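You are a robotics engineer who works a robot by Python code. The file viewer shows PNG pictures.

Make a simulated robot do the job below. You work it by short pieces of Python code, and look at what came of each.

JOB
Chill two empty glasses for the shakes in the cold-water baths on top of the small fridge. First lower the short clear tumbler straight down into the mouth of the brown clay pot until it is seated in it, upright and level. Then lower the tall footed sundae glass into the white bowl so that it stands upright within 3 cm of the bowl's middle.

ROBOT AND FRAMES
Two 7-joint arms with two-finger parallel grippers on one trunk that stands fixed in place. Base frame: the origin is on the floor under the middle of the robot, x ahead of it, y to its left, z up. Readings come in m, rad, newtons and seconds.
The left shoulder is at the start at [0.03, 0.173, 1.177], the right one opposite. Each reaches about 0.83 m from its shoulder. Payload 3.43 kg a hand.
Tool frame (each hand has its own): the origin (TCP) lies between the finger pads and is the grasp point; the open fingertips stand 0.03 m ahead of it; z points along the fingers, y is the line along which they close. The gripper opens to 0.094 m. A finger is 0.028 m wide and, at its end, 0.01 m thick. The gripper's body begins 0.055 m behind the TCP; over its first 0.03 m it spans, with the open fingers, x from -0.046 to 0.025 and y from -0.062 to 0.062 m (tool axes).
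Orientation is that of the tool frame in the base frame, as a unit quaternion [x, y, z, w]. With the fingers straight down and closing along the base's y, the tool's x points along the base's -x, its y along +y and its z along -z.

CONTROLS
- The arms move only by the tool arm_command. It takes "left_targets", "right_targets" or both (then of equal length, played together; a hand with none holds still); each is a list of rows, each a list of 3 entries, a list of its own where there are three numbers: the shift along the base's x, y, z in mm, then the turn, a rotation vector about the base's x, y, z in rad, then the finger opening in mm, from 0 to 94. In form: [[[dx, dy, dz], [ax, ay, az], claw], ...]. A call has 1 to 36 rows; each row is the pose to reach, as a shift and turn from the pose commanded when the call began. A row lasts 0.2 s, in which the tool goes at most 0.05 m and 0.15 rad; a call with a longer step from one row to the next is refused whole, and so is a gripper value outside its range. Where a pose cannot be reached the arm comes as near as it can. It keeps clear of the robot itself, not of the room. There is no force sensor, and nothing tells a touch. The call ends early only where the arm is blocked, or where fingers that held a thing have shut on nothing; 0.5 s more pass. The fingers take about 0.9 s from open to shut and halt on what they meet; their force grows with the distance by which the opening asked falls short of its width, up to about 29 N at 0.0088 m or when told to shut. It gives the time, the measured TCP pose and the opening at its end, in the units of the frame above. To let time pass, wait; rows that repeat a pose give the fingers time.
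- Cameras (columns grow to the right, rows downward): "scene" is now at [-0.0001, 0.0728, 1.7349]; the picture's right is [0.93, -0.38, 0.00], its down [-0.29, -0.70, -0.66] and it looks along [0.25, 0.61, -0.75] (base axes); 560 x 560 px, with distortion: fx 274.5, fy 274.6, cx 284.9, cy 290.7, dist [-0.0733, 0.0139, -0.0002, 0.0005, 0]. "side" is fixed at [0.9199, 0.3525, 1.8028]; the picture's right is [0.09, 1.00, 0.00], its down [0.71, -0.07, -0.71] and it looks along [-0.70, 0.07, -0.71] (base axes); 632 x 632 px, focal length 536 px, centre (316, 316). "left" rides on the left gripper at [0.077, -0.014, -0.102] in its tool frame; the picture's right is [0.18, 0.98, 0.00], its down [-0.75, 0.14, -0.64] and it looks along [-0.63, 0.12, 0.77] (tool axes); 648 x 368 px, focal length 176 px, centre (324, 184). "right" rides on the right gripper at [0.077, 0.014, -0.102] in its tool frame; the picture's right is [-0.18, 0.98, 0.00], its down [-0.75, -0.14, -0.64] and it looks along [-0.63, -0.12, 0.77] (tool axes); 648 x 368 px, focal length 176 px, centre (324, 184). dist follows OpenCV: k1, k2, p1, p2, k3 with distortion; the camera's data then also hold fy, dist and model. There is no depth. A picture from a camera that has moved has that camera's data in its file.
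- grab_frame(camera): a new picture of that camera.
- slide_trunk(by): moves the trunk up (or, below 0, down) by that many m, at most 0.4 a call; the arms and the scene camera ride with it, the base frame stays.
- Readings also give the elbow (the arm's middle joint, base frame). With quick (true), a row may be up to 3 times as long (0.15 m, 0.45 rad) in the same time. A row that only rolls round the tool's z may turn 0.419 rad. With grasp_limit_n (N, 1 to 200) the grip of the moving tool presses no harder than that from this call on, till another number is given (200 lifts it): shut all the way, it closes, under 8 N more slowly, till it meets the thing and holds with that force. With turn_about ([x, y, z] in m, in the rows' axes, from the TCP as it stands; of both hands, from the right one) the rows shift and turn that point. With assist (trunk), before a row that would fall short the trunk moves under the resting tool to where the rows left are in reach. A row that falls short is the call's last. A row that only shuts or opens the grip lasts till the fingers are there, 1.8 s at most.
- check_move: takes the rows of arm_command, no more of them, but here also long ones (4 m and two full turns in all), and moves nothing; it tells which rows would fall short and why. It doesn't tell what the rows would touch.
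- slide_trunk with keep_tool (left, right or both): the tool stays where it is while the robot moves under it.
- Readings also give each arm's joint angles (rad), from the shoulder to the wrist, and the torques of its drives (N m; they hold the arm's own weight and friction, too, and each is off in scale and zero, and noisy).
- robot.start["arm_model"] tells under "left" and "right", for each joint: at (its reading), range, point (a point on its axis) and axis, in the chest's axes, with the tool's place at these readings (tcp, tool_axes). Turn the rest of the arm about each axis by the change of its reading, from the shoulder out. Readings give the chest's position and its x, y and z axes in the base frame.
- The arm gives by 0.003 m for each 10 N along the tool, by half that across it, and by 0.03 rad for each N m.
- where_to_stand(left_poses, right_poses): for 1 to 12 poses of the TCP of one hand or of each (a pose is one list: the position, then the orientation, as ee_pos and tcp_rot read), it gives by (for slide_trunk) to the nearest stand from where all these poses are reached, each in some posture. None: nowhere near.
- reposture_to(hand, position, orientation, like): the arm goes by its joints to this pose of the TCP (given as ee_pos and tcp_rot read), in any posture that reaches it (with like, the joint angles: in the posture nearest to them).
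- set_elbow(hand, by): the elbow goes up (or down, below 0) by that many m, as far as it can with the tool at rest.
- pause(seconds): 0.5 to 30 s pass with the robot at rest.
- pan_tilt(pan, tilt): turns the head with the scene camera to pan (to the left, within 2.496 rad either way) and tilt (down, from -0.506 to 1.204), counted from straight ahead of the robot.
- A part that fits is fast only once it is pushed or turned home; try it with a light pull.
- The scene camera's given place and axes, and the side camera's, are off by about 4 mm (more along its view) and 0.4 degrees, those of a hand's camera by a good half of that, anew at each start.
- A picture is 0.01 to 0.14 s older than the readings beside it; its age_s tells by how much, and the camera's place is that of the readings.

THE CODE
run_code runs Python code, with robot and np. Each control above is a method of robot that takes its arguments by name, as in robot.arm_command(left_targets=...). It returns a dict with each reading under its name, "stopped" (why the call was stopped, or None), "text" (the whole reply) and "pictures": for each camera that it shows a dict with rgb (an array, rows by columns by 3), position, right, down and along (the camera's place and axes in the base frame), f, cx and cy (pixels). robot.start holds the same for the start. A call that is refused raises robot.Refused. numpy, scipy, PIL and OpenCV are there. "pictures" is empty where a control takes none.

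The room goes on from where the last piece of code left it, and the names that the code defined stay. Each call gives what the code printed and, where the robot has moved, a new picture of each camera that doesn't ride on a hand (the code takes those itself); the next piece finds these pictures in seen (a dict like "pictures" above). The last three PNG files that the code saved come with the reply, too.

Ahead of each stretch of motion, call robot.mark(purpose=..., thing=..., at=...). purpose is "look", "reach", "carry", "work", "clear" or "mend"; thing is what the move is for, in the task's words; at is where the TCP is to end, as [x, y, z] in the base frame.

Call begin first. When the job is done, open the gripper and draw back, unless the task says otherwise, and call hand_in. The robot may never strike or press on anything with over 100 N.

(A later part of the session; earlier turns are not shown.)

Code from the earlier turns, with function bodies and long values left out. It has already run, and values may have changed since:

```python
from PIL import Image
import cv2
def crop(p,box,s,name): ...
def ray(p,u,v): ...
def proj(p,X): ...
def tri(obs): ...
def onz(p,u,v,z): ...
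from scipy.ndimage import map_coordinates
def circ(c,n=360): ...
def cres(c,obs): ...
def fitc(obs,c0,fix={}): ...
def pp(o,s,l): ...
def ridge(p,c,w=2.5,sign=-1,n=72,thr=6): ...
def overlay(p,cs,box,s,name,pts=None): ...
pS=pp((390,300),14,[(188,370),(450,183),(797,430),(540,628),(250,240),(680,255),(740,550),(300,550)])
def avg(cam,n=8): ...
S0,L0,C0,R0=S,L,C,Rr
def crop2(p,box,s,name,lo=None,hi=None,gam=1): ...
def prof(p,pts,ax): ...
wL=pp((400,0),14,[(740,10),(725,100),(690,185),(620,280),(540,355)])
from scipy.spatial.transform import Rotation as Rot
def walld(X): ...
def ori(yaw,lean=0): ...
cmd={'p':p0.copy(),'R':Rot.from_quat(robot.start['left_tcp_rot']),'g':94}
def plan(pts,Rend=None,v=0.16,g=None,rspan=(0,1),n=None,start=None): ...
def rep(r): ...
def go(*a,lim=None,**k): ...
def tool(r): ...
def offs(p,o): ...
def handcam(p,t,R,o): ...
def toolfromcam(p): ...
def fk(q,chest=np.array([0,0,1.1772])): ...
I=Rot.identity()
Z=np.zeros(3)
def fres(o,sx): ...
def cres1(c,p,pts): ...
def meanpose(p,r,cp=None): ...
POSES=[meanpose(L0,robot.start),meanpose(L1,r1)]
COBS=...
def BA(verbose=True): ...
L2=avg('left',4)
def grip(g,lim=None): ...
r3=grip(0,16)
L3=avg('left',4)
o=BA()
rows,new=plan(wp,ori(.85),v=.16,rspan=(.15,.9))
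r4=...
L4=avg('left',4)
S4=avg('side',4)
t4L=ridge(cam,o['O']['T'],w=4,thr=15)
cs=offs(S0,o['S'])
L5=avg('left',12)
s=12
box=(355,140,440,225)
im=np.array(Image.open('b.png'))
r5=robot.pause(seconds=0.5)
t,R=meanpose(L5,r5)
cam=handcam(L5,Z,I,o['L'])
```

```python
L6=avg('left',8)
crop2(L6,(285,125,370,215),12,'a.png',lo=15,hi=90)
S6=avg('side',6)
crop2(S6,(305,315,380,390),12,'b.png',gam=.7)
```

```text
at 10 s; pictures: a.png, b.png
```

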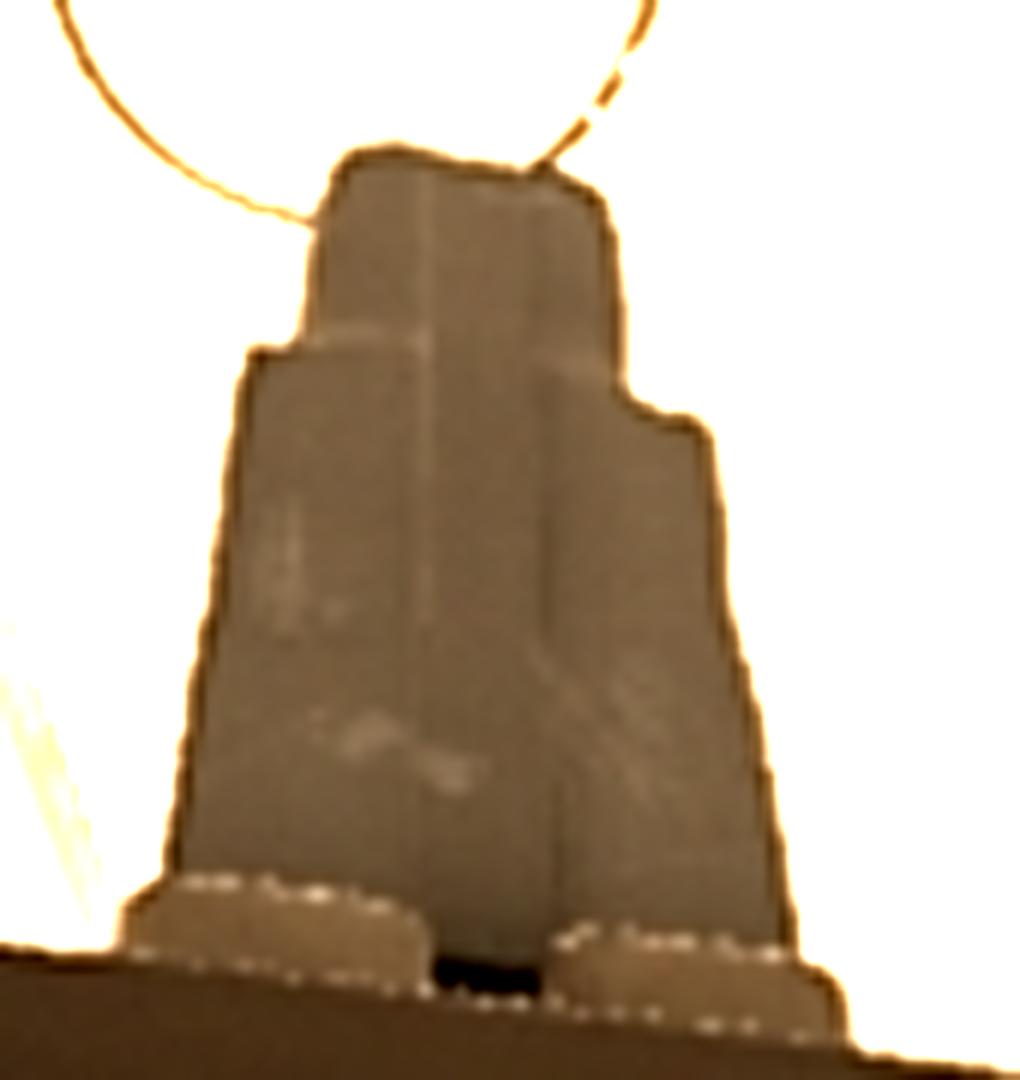

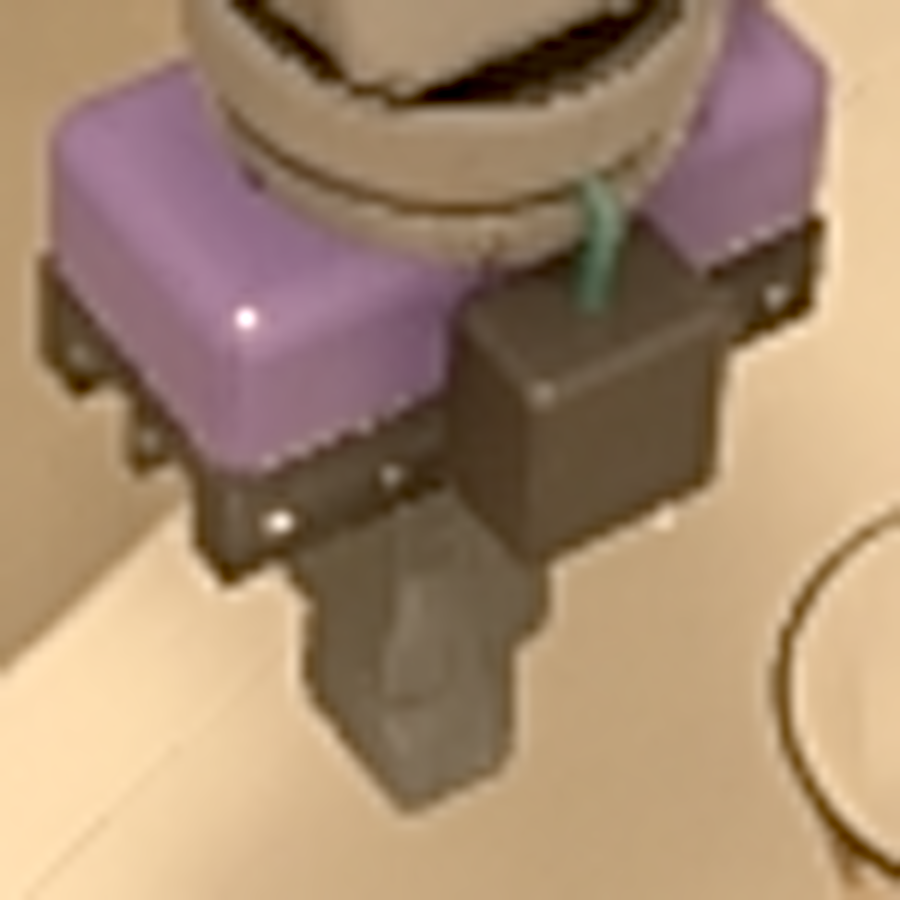

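```python
t,R=meanpose(L6,r5);cam=handcam(L6,t,R,o['L'])
print(proj(cam,o['O']['POT'][:3]))
crop2(L6,(0,0,648,368),2,'a.png')
crop2(L6,(470,0,648,110),8,'b.png',lo=0,hi=150,gam=.7)
crop2(L2,(260,75,380,205),9,'c.png')
```

```text
[[557.7227  86.6538]]
at 10 s; pictures: a.png, b.png, c.png
```

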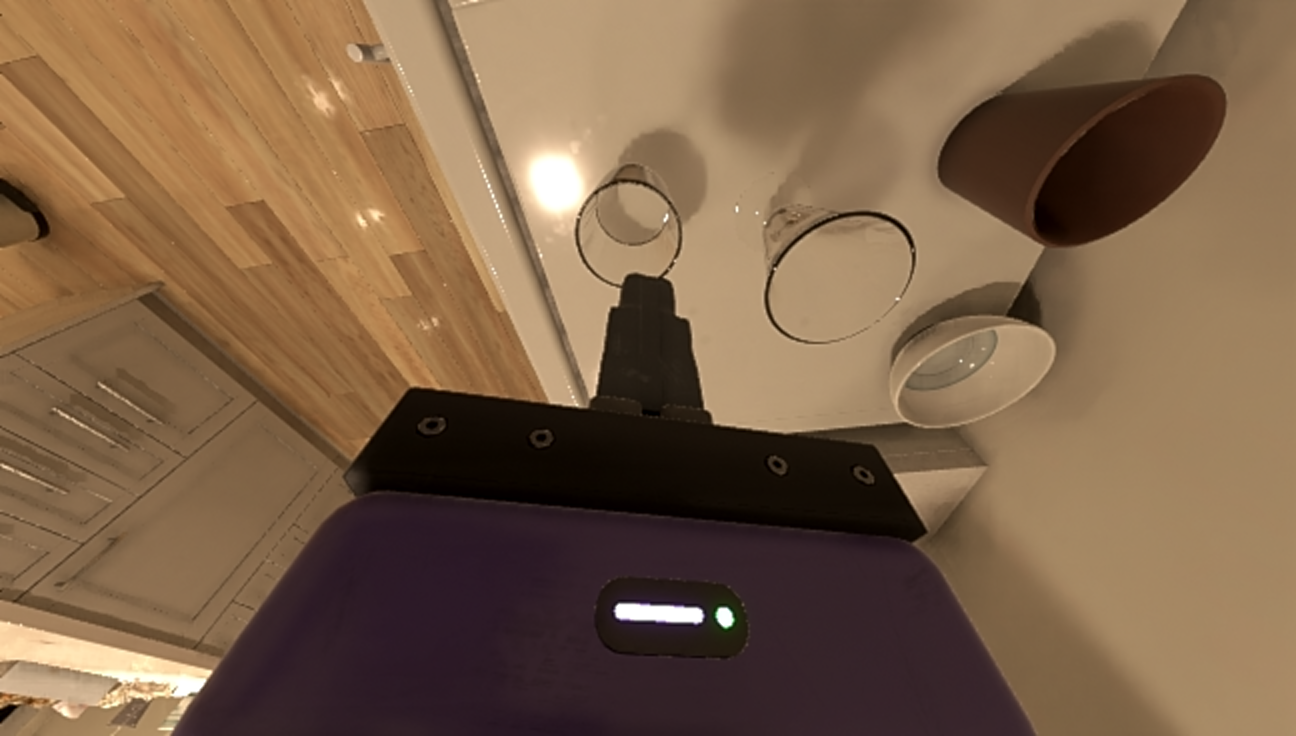

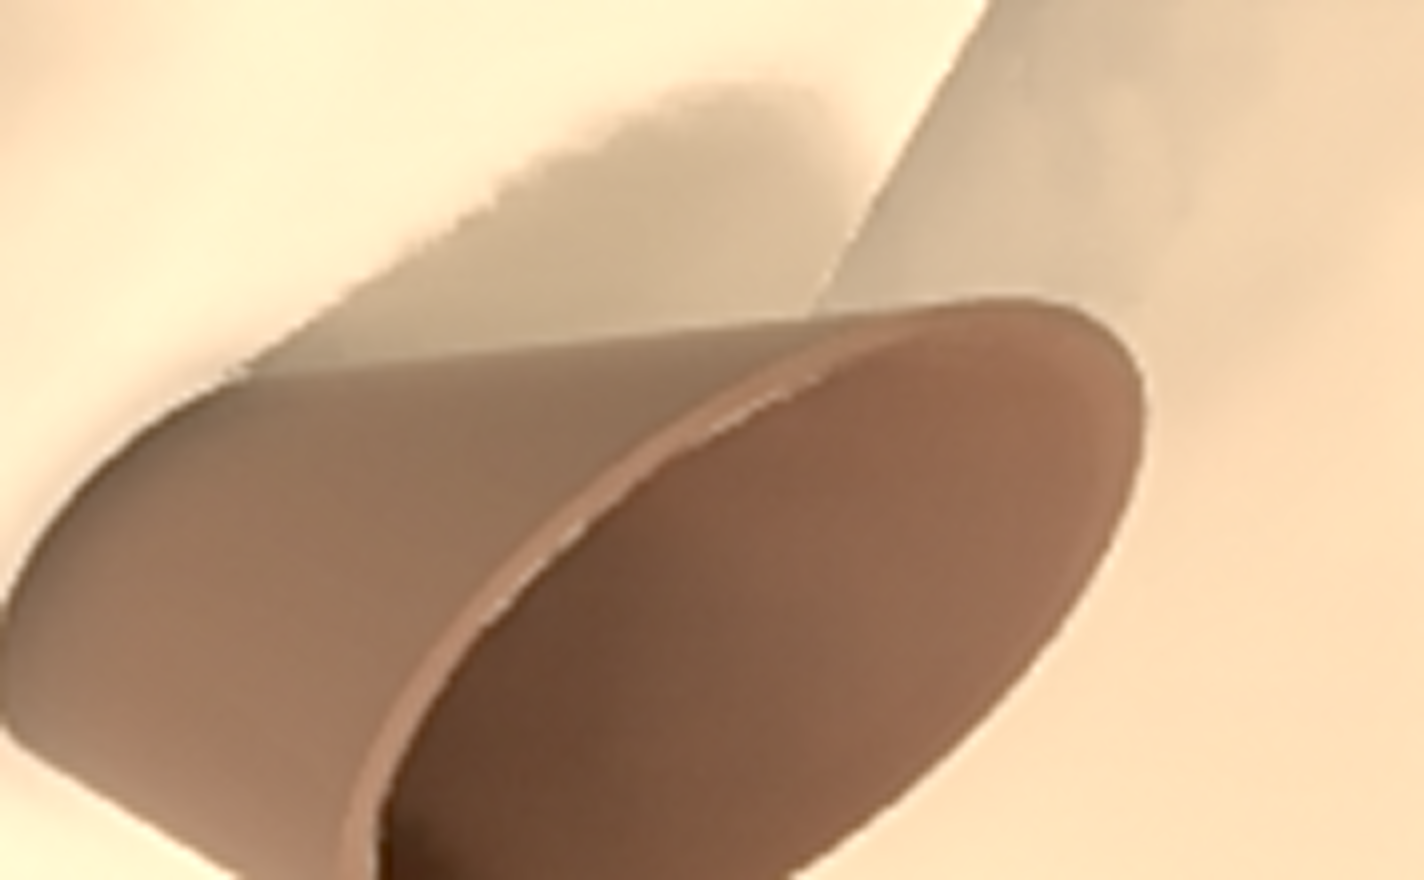

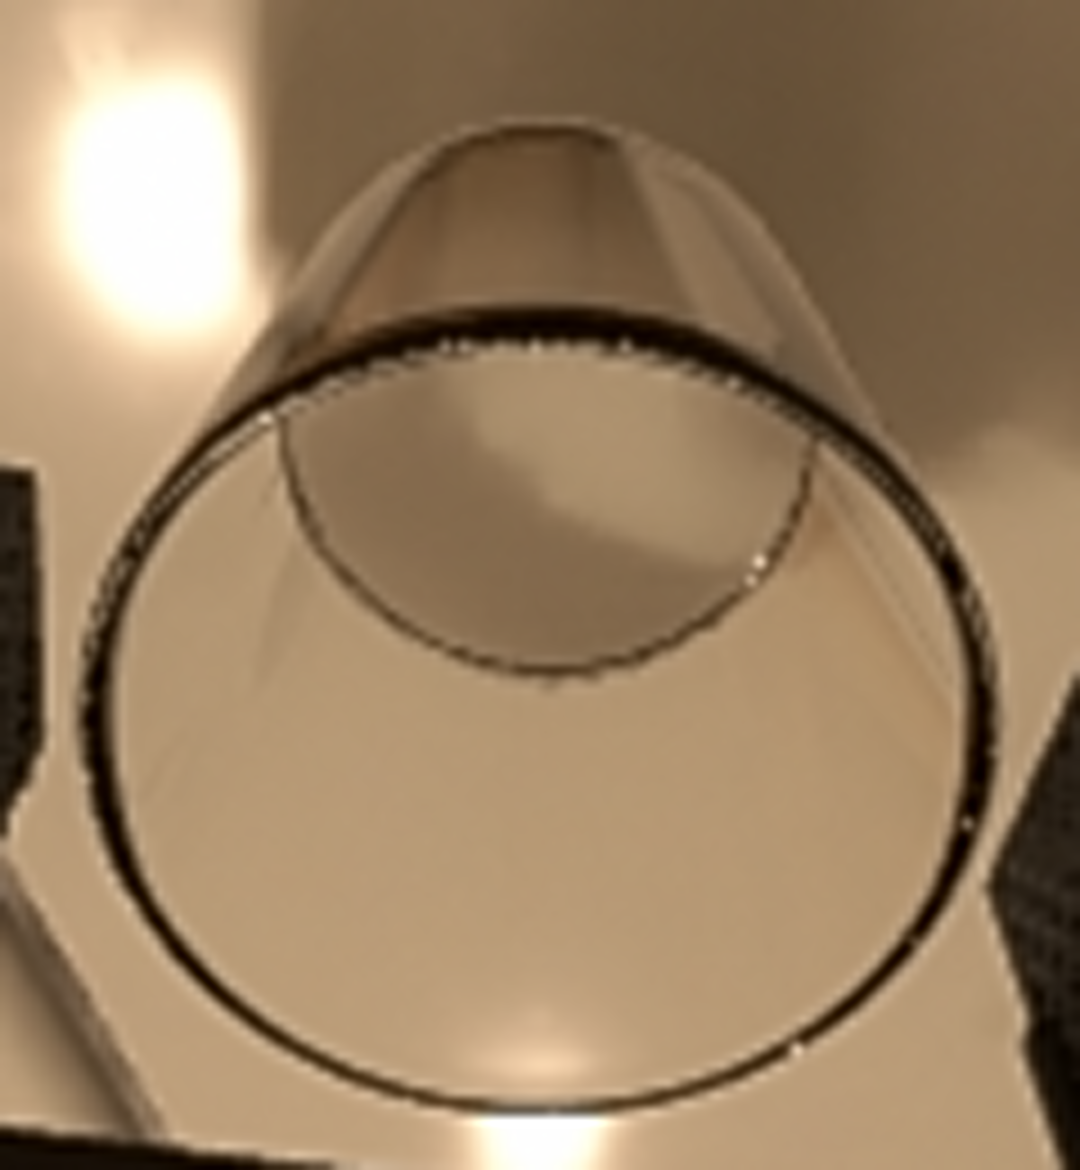

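```python
def edge(p,c,w=3,n=72,thr=8,sign=1,ch=None,sel=None):
    g=p['flt'].mean(2) if ch is None else p['flt']@np.array(ch)
    q=proj(p,circ(c,n));ce=q.mean(0);tg=np.roll(q,-1,0)-np.roll(q,1,0);tg/=np.linalg.norm(tg,axis=1)[:,None]
    out=[];s=np.arange(-w,w+.01,0.1)
    for a,t in zip(q,tg):
        nn=np.array([t[1],-t[0]]);nn*=np.sign(nn@(a-ce));xy=a+s[:,None]*nn
        if xy.min()<1 or xy[:,0].max()>g.shape[1]-1 or xy[:,1].max()>g.shape[0]-1: continue
        v=sign*np.gradient(map_coordinates(g,[xy[:,1]-.5,xy[:,0]-.5],order=3),0.1)
        i=v.argmax()
        if 2<i<len(s)-3 and v[i]>thr and (sel is None or sel(xy[i])): out.append(xy[i])
    return np.array(out)
p6=edge(cam,o['O']['POT'],thr=25)
print(len(p6))
POSES.append(meanpose(L6,r5))
b6=pp((0,0),2,[(895,400),(905,418),(940,427),(1000,409),(1040,378),(1055,350),(1040,328),(1000,319)])
COBS+=[('POT',3,p6),('SU',3,ridge(cam,o['O']['SU'],w=4,thr=15)),('B',3,b6)]
o=BA();cam=dict(o['cams'][3],rgb=L6['rgb'],flt=L6['flt']);PO=o['O']['POT']
inn=pp((470,0),8,[(378,860),(395,760),(450,670),(560,550),(700,440),(830,372),(900,348)])
far=pp((470,0),8,[(980,342),(1050,362),(1088,420),(1085,480)])
print('near inner',fitc([(cam,inn)],PO,{0:PO[0],1:PO[1],2:PO[2]}),'far inner',fitc([(cam,far)],PO,{0:PO[0],1:PO[1],2:PO[2]}))
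prof(cam,pp((470,0),8,[(300,372),(550,345),(800,316),(30,752),(130,815),(230,875)]),PO[:2])
print('pot base',fitc([(cam,pp((470,0),8,[(0,640),(30,555),(90,478),(160,418),(0,715)]))],[0,0,.85,.034],{0:PO[0],1:PO[1]}))
print('water',fitc([(o['cams'][0],wL)],[0,0,.88,.033],{0:PO[0],1:PO[1]}))
TT=o['O']['T']
print('tumbler base',fitc([(o['cams'][2],pp((260,75),9,[(370,185),(430,143),(490,123),(550,117),(620,128),(690,160),(745,205)]))],[0,0,.85,.035],{0:TT[0],1:TT[1],2:.851}))
print('tumbler outer',fitc([(o['cams'][2],pp((260,75),9,[(78,710),(1000,720),(550,1117),(110,880),(970,880)]))],TT,{2:TT[2]}))
print('tumbler now',fitc([(cam,t4L)],TT,{2:TT[2]}))
overlay(cam,[PO],(460,20,630,135),8,'a.png',p6)
```

```text
46
cost 149.77689385937552
S [ 0.0044 -0.0002  0.0054 -0.0047  0.0018  0.0009]
C [-0.0004 -0.0001  0.0014 -0.0002 -0.0014  0.0049]
L [0.0014 0.0022 0.0017 0.0008 0.0027 0.0004]
tip [-0.0004  0.0007  0.0001]
[[ 0.0003  0.0002 -0.0001  0.0005 -0.      0.0013]
 [-0.0004  0.0001  0.0001 -0.0015  0.0002 -0.0001]
 [ 0.0001  0.0001  0.     -0.0003  0.0007 -0.    ]
 [ 0.0001 -0.0006  0.0001  0.0013 -0.0003 -0.0013]]
T [0.3712 0.4523 0.9402 0.0388] +- [0.0005 0.0004 0.0011 0.0003]
SU [0.2975 0.5646 0.9988 0.0435] +- [0.0005 0.0006 0.001  0.0002]
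POT [0.1521 0.6673 0.9596 0.0463] +- [0.0008 0.001  0.0014 0.0003]
B [0.2838 0.8419 0.9167 0.0751] +- [0.0009 0.0014 0.0014 0.0003]
near inner (array([0.1521, 0.6673, 0.9596, 0.0416]), np.float64(0.31137742904163923)) far inner (array([0.1521, 0.6673, 0.9596, 0.0416]), np.float64(0.4389375762487849))
   z 0.8511 r 0.0357
   z 0.8999 r 0.0406
   z 0.9361 r 0.0445
   z 0.8444 r 0.0354
   z 0.8826 r 0.0395
   z 0.9144 r 0.0426
pot base (array([0.1521, 0.6673, 0.8522, 0.0363]), np.float64(0.17106664357103768))
water (array([0.1521, 0.6673, 0.8726, 0.0313]), np.float64(0.15683898115930972))
tumbler base (array([0.3712, 0.4523, 0.851 , 0.0354]), np.float64(0.0918899145560111))
tumbler outer (array([0.372 , 0.4528, 0.9402, 0.0401]), np.float64(0.38286574565003445))
tumbler now (array([0.3696, 0.4521, 0.9402, 0.0386]), np.float64(0.3192648905660496))
at 10 s; pictures: a.png
```

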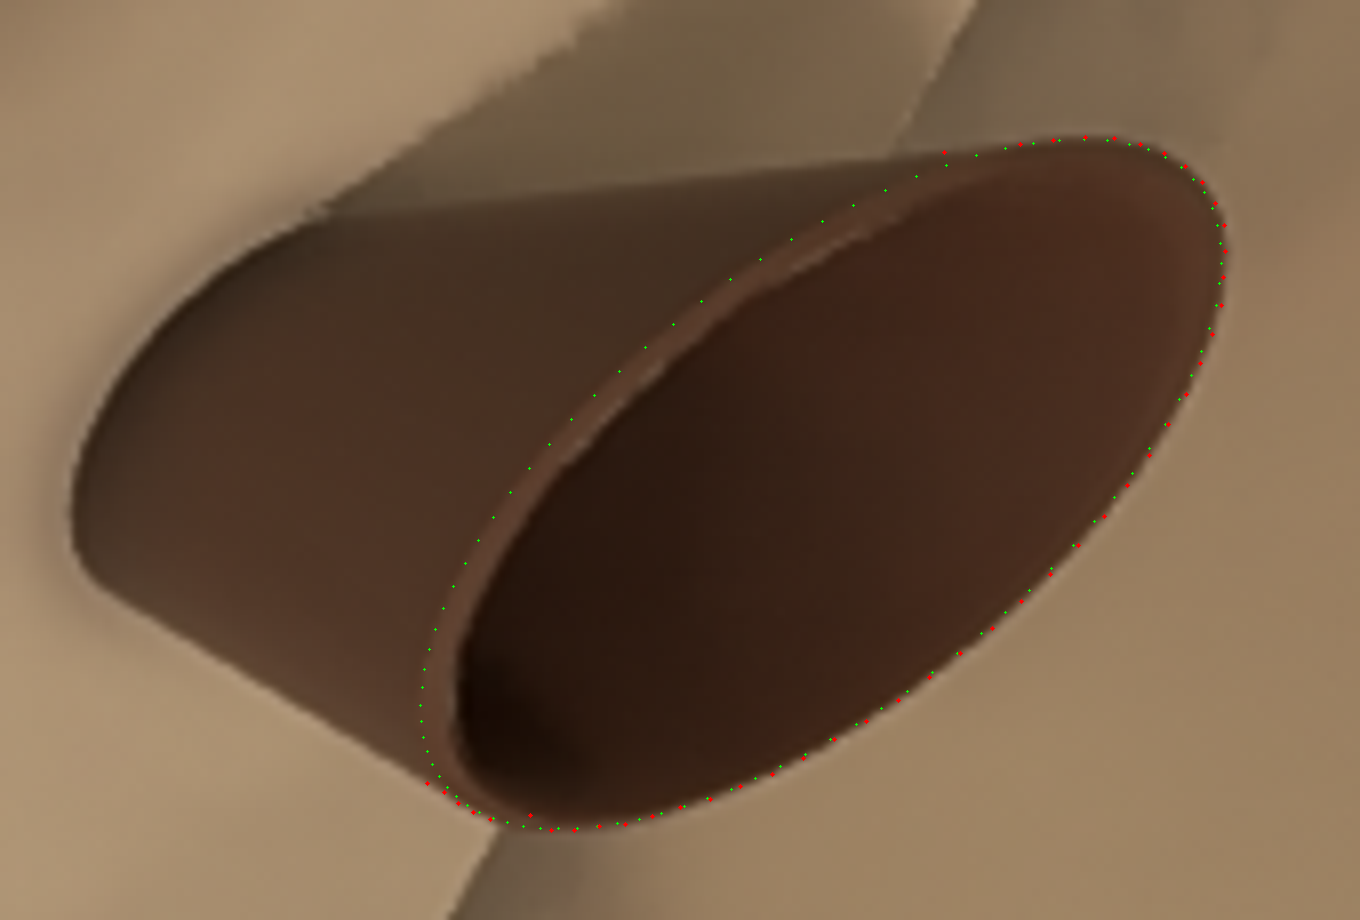

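```python
robot.mark(purpose='mend',thing='short clear tumbler',at=[.3699,.4523,.9468])
r7=go([[.3699,.4523,1.04],[.3699,.4523,1.0],[.3699,.4523,.9468]],ori(.45),g=94,n=13,lim=200)
L7=avg('left',4)
t,R=meanpose(L7,r7);print(t)
cam=handcam(L7,t,R,o['L']);Tn=np.array([.3699,.4523,.9405,.0387]);t7L=ridge(cam,Tn,w=4,thr=15)
c,e=fitc([(cam,t7L)],Tn,{3:.0387});print(c,e,len(t7L),'in tool',R.inv().apply(c[:3]-t))
overlay(cam,[c],(180,70,460,250),5,'a.png')
```

```text
t 13.3 stop None pos [0.3698 0.4524 0.9464] err mm [-0.1  0.1 -0.4] rot err [ 0.0015  0.0024 -0.0022] gap 0.0936
   q [0.539, 0.559, -0.173, 1.801, -0.33, 0.592, 0.03] tau [-3.56, -14.87, 0.97, -5.29, 0.06, -0.27, -0.22] elbow [0.1982, 0.3641, 1.3783] chest [-0.0001, -0.001, 1.1774]
[0.3703 0.4526 0.9465]
[0.3693 0.452  0.9408 0.0387] 0.5973414783943524 66 in tool [ 0.0011 -0.0001  0.0057]
at 13 s; pictures: scene, side, a.png
```

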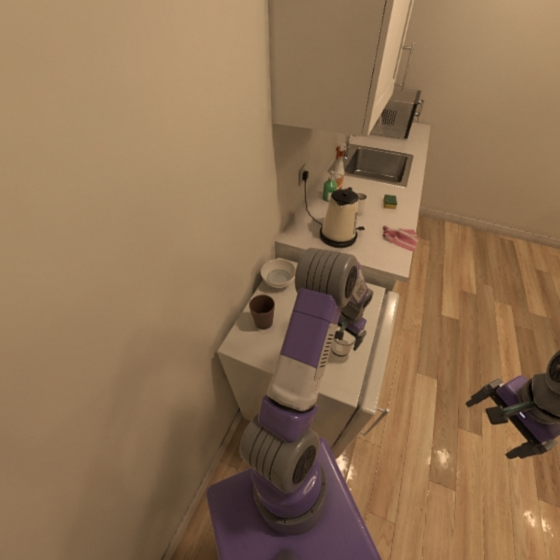

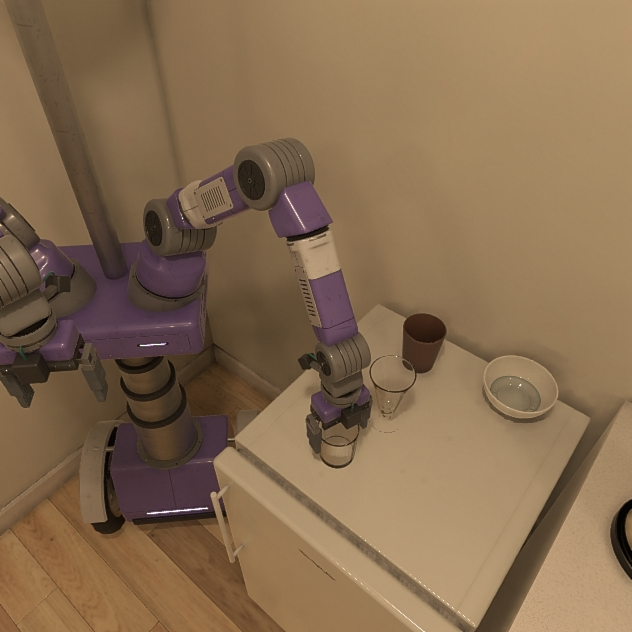

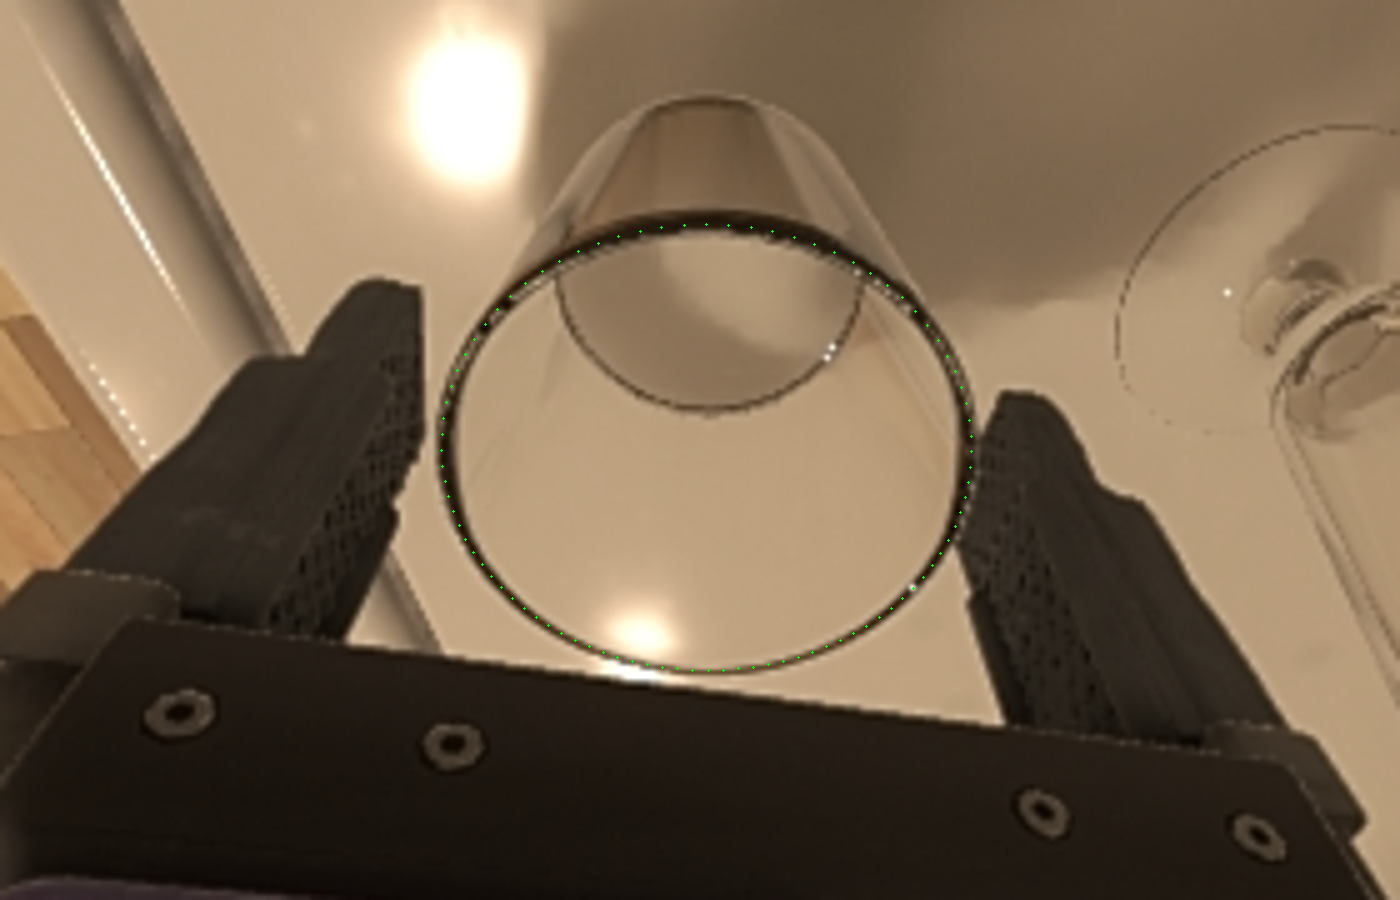

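```python
def intool(Lp,r0,rad,w=5):
    # rim circle in the tool frame (for a vertical tool)
    cam=handcam(Lp,Z,I,o['L']);c=np.array([*r0,rad])
    for ww in (w,3):
        pts=ridge(cam,c,w=ww,thr=15);c,e=fitc([(cam,pts)],c,{3:rad})
    return c,e,len(pts)
r8=grip(0,200)
L8=avg('left',2);print(intool(L8,[.001,0,.0057],.0387))
if .075<r8['left_finger_gap']<.086:
    robot.mark(purpose='carry',thing='short clear tumbler',at=[.152,.667,.997])
    r9=go([cmd['p']+[0,0,.015]],n=4)
    for i in range(4):
        L9=avg('left',1);print(intool(L9,[.001,0,.0057],.0387,w=8))
    crop2(L9,(180,70,460,250),5,'a.png')
```

```text
t 14.5 stop None pos [0.3694 0.4519 0.9464] err mm [-0.5 -0.4 -0.4] rot err [ 0.      0.     -0.0003] gap 0.0786
   q [0.541, 0.557, -0.173, 1.805, -0.33, 0.59, 0.03] tau [-4.02, -15.42, 0.66, -5.13, 0.12, -0.23, -0.21] elbow [0.1999, 0.365, 1.3792] chest [-0.0001, -0.001, 1.1774]
(array([0.001 , 0.    , 0.0049, 0.0387]), np.float64(0.5344051751918968), 54)
t 15.8 stop None pos [0.3705 0.4527 0.9608] err mm [ 0.6  0.4 -1. ] rot err [-0.0004  0.0019 -0.0022] gap 0.0786
   q [0.531, 0.522, -0.171, 1.808, -0.326, 0.621, 0.026] tau [-4.5, -16.22, 1.15, -6.33, 0.06, -0.11, -0.16] elbow [0.1916, 0.3585, 1.3897] chest [0.0001, -0.0008, 1.1774]
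(array([0.001 , 0.0001, 0.0048, 0.0387]), np.float64(0.4668173202028441), 51)
(array([0.0011, 0.0001, 0.0048, 0.0387]), np.float64(0.46770414774240715), 51)
(array([0.0011, 0.0001, 0.0048, 0.0387]), np.float64(0.47697215347005956), 53)
(array([0.001 , 0.    , 0.0049, 0.0387]), np.float64(0.5155518562063597), 52)
at 16 s; pictures: scene, side, a.png
```

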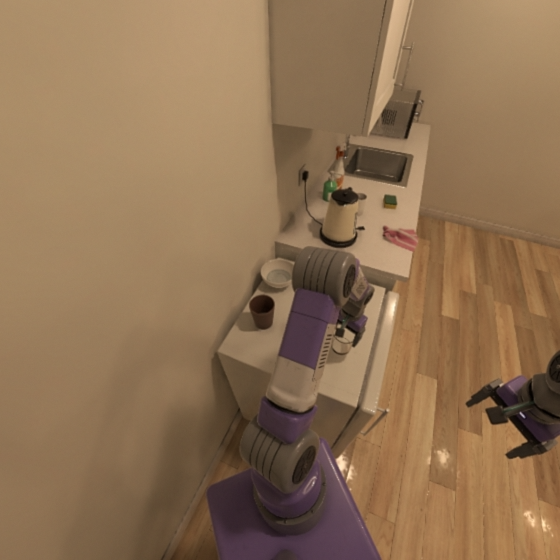

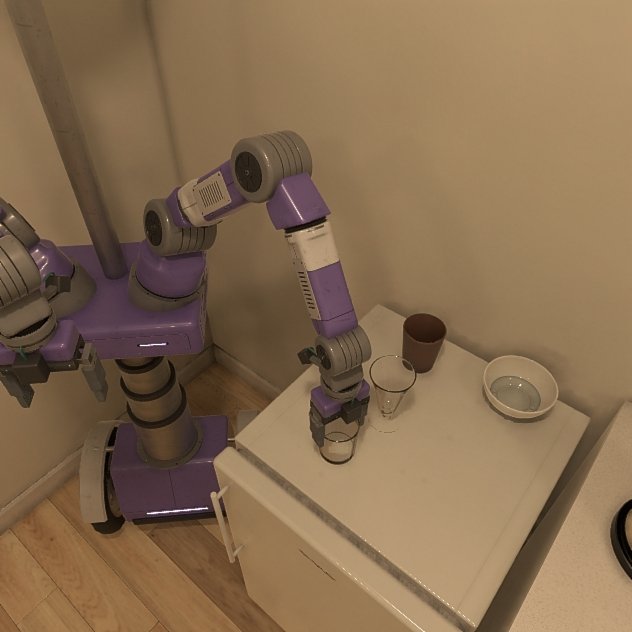

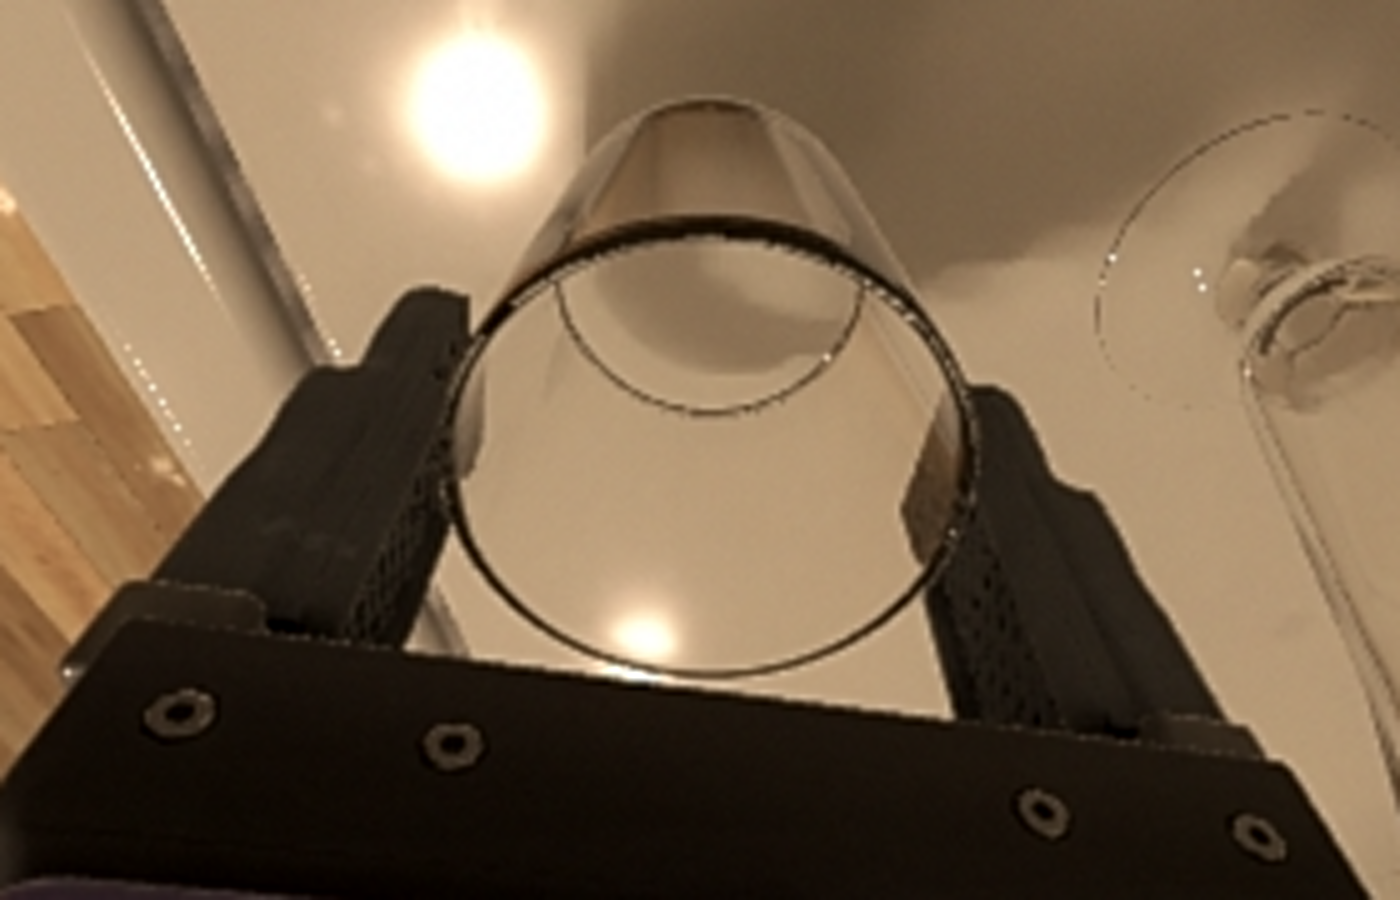

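```python
def boxpts(x,y,z,n=5): return np.array([[a,b,c] for a in np.linspace(*x,n) for b in np.linspace(*y,n) for c in np.linspace(*z,n)])
HAND=np.vstack([boxpts((-.014,.014),(.04,.062),(-.055,.03)),boxpts((-.014,.014),(-.062,-.04),(-.055,.03)),boxpts((-.046,.03),(-.062,.062),(-.11,-.055),7),boxpts((.06,.105),(-.035,.01),(-.13,-.085),4),boxpts((-.05,.05),(-.055,.055),(-.26,-.11),6)])
th=np.linspace(0,2*np.pi,24,endpoint=False)
TUM=np.vstack([np.c_[r*np.cos(th),r*np.sin(th),np.full(24,z)] for r,z in zip(np.linspace(.04,.0355,5),np.linspace(.005,.096,5))])
def cyl(X,c,r,top): return np.hypot(np.maximum(np.linalg.norm(X[:,:2]-c[:2],axis=1)-r,0),np.maximum(X[:,2]-top,0)).min()
def sweep(rows,pts,st=None):
    st=st or cmd;A=np.array([[0]*6]+[rw[0]+rw[1] for rw in rows],float);out=[]
    for i in range(len(A)-1):
        for f in (.33,.67,1):
            a=A[i]*(1-f)+A[i+1]*f;out.append((Rot.from_rotvec(a[3:])*st['R']).apply(pts)+st['p']+a[:3]/1000)
    return np.vstack(out)
PO=o['O']['POT'];su=o['O']['SU']
end=[PO[0]+.0005,PO[1]+.0005]
wp=[[.335,.44,1.02],[.235,.455,1.075],[.165,.55,1.095],end+[1.095],end+[1.072]]
rows,new=plan(wp,ori(.85),v=.13,rspan=(.1,.9))
X=sweep(rows,np.vstack([HAND,TUM]));cl=[cyl(X,su,.045,1.001),cyl(X,PO,.047,.961),walld(X).min()]
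ck=robot.check_move(left_targets=rows);print(len(rows),cl,ck['text'])
if cl[0]>.02 and cl[1]>.012 and ck['text']=='every row is in reach':
    r10=go(wp,ori(.85),v=.13,rspan=(.1,.9))
    L10=avg('left',4);S10=avg('side',4)
    t,R=meanpose(L10,r10);print(t,intool(L10,[.001,0,.005],.0387))
    cam=handcam(L10,t,R,o['L'])
    overlay(cam,[PO],(220,60,420,220),7,'a.png')
    crop2(S10,(380,230,480,380),7,'b.png')
```

```text
23 [np.float64(0.01438192645648369), np.float64(0.015000000000000124), np.float64(0.0671179479422123)] every row is in reach
at 16 s; pictures: scene, side
```

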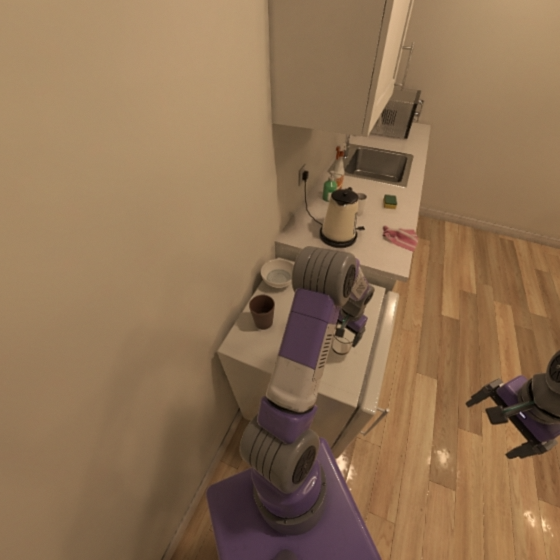

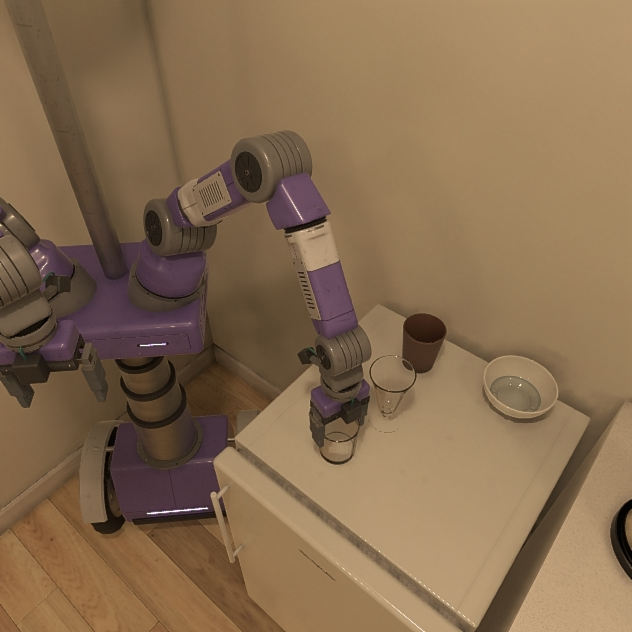

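```python
wp=[[.358,.443,1.05],[.25,.45,1.095],[.17,.55,1.10],end+[1.10],end+[1.072]]
rows,new=plan(wp,ori(.85),v=.13,rspan=(.1,.9))
X=sweep(rows,np.vstack([HAND,TUM]));cl=[cyl(X,su,.045,1.001),cyl(X,PO,.047,.961),walld(X).min()]
ck=robot.check_move(left_targets=rows);print(len(rows),cl,ck['text'])
if cl[0]>.02 and cl[1]>.012 and ck['text']=='every row is in reach':
    r10=go(wp,ori(.85),v=.13,rspan=(.1,.9))
    L10=avg('left',4);S10=avg('side',4)
    t,R=meanpose(L10,r10);print(t,intool(L10,[.001,0,.005],.0387))
    cam=handcam(L10,t,R,o['L'])
    overlay(cam,[PO],(220,60,420,220),7,'a.png')
    crop2(S10,(380,230,480,380),7,'b.png')
```

```text
24 [np.float64(0.024031537130021787), np.float64(0.015000000000000124), np.float64(0.0671179479422123)] every row is in reach
t 20.9 stop None pos [0.1523 0.6678 1.0703] err mm [-0.3223  0.0019 -1.7   ] rot err [ 0.001   0.0026 -0.0006] gap 0.0786
   q [0.949, 0.396, -0.48, 1.412, 0.124, 1.028, -0.56] tau [-1.56, -17.44, -0.94, -7.98, 0.11, -0.23, -0.21] elbow [0.1046, 0.3998, 1.3993] chest [0.0, -0.0007, 1.1774]
[0.1527 0.6682 1.0713] (array([0.0007, 0.0001, 0.0052, 0.0387]), np.float64(0.39555736853803647), 47)
at 21 s; pictures: scene, side, a.png, b.png
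```

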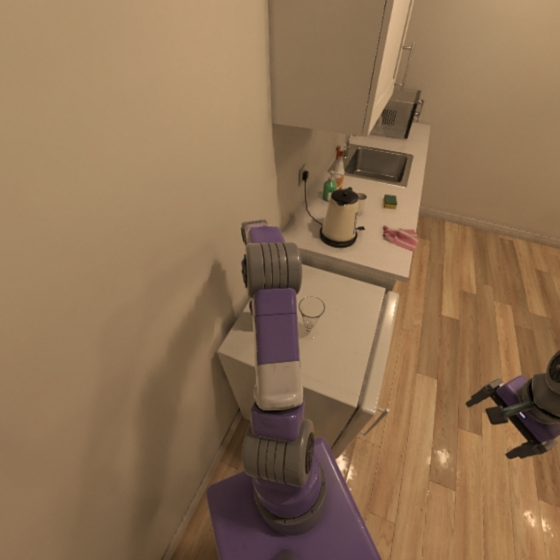

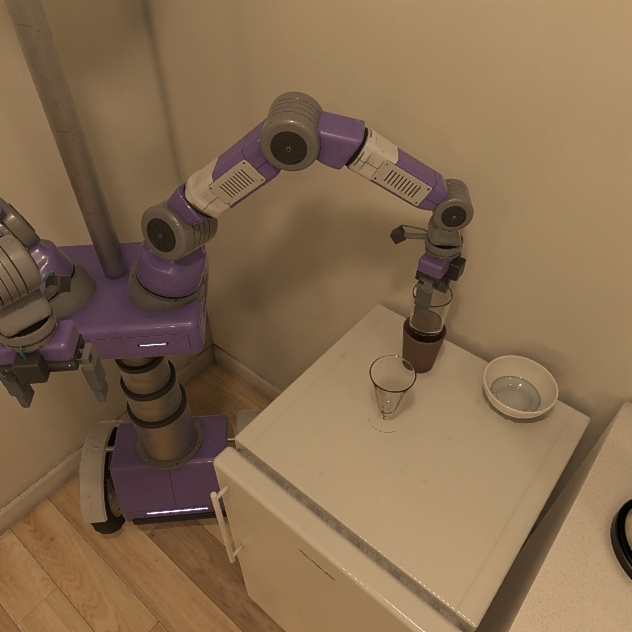

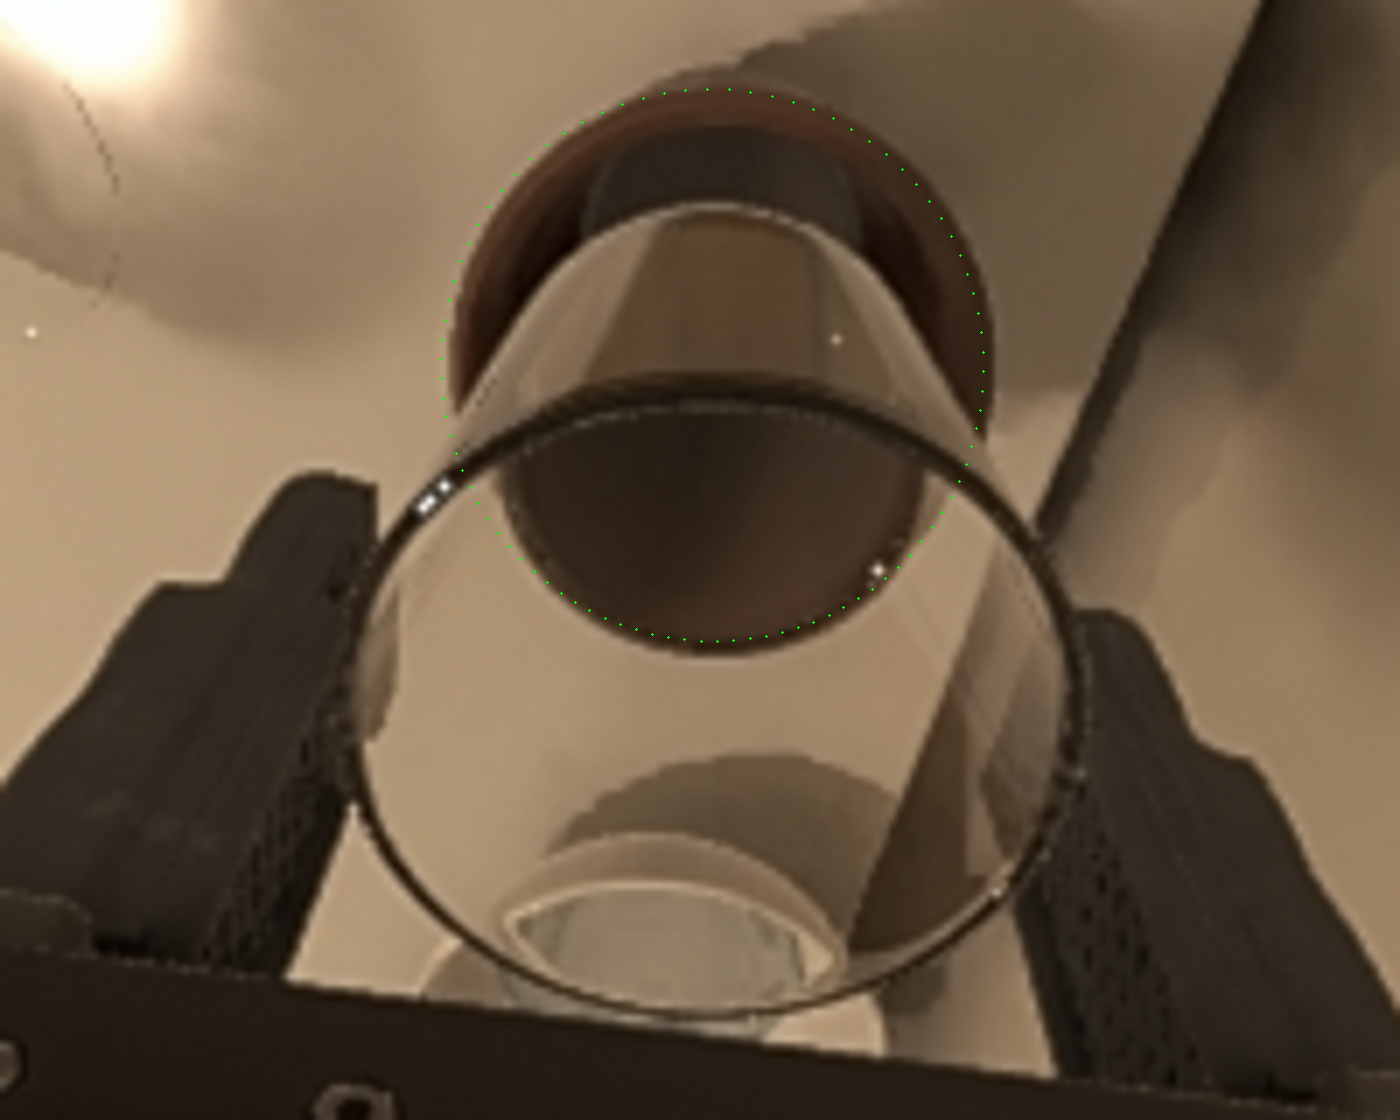

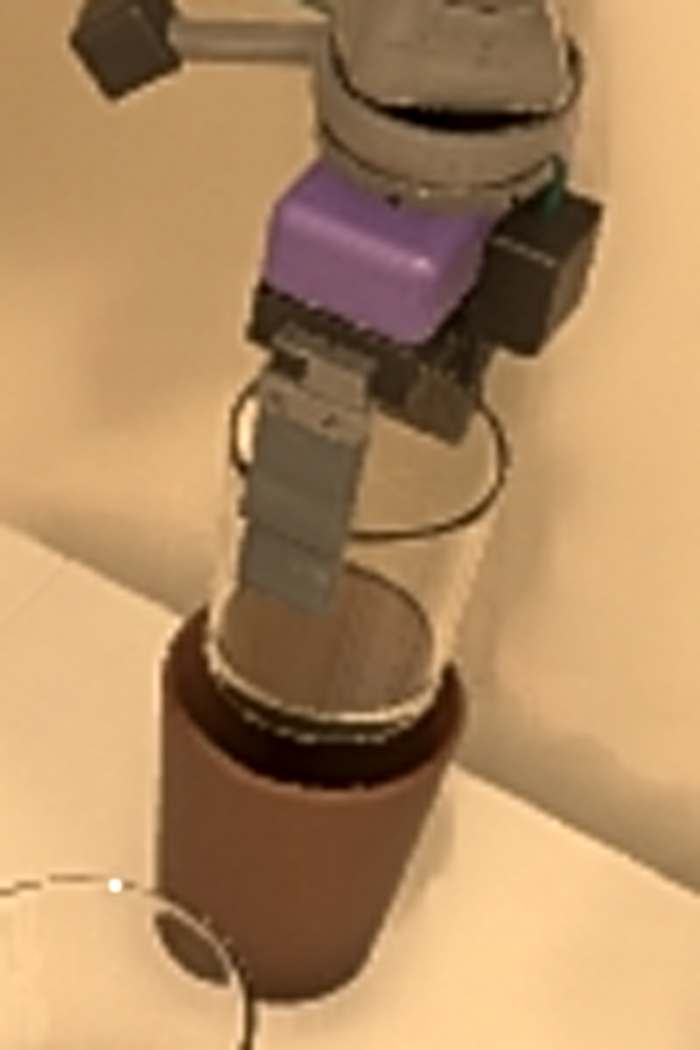

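```python
t,R=meanpose(L10,r10);cam=handcam(L10,t,R,o['L'])
p10=edge(cam,PO,thr=10,n=120,sel=lambda a:79<a[1]<117)
print(len(p10),'pot',fitc([(cam,p10)],PO,{2:PO[2]}),fitc([(cam,p10)],PO,{2:PO[2],3:.0463}),fitc([(cam,p10)],PO,{3:.0463}))
bc=np.r_[t+R.apply([.001,0,.0945]),.0354]
b10=edge(cam,bc,thr=10,n=120,sign=-1,sel=lambda a:a[1]<101)
print(len(b10),'base pred',bc,fitc([(cam,b10)],bc,{2:bc[2],3:.0354}),fitc([(cam,b10)],bc,{2:bc[2]}))
print('rim',t+R.apply([.0008,.0001,.005]))
cs=offs(S10,o['S'])
print('side pot',fitc([(cs,pS)],PO,{2:PO[2]}))
print('side base',fitc([(cs,pp((380,230),7,[(205,645),(218,695),(255,725),(300,740),(350,742),(400,728),(440,690)]))],bc,{2:bc[2]}))
print('side rim',fitc([(cs,pp((380,230),7,[(235,420),(255,382),(487,400),(505,460),(480,508),(420,533),(360,535)]))],[.152,.667,1.066,.0387],{2:t[2]-.005}))
POSES.append((t,R));COBS+=[('POT',4,p10)]
s10=ridge(cam,su,w=5,thr=15);print(len(s10))
if len(s10)>20: COBS+=[('SU',4,s10)]
o=BA()
crop2(L10,(0,0,648,368),2,'a.png')
```

```text
40 pot (array([0.1508, 0.6682, 0.9596, 0.0466]), np.float64(0.12707772886144347)) (array([0.1505, 0.6678, 0.9596, 0.0463]), np.float64(0.17968958849329172)) (array([0.1505, 0.6678, 0.961 , 0.0463]), np.float64(0.12707772886188715))
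32 base pred [0.1518 0.6677 0.9768 0.0354] (array([0.1522, 0.6681, 0.9768, 0.0354]), np.float64(0.1303350848255116)) (array([0.152 , 0.6678, 0.9768, 0.0351]), np.float64(0.12534167590573395))
rim [0.1521 0.6677 1.0663]
side pot (array([0.1523, 0.6673, 0.9596, 0.0463]), np.float64(0.21064433721007694))
side base (array([0.1556, 0.666 , 0.9768, 0.0358]), np.float64(0.31864791280956845))
side rim (array([0.1552, 0.667 , 1.0663, 0.0388]), np.float64(0.3002150359968506))
69
cost 161.6903294806852
S [ 0.0037  0.0001  0.0041 -0.0043  0.0024  0.0003]
C [-0.0005 -0.0002 -0.0007 -0.0002 -0.0022  0.0045]
L [0.0013 0.0023 0.0016 0.0013 0.0039 0.0003]
tip [-0.0004  0.0007  0.0002]
[[ 0.0002  0.0002  0.0002  0.0007  0.0002  0.0013]
 [-0.0005  0.0002 -0.     -0.0017 -0.      0.    ]
 [-0.0001  0.0002 -0.0001 -0.0003  0.0007 -0.    ]
 [-0.     -0.0006  0.0001  0.0013 -0.0005 -0.001 ]
 [ 0.0005 -0.0001 -0.0002  0.0003  0.0009  0.0001]]
T [0.371  0.4525 0.9399 0.0389] +- [0.0005 0.0004 0.0011 0.0002]
SU [0.2971 0.5649 0.9987 0.0436] +- [0.0003 0.0004 0.001  0.0002]
POT [0.151  0.6682 0.9589 0.0465] +- [0.0004 0.0006 0.0012 0.0003]
B [0.283  0.843  0.9163 0.0753] +- [0.0006 0.0011 0.0012 0.0003]
at 21 s; pictures: a.png
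```

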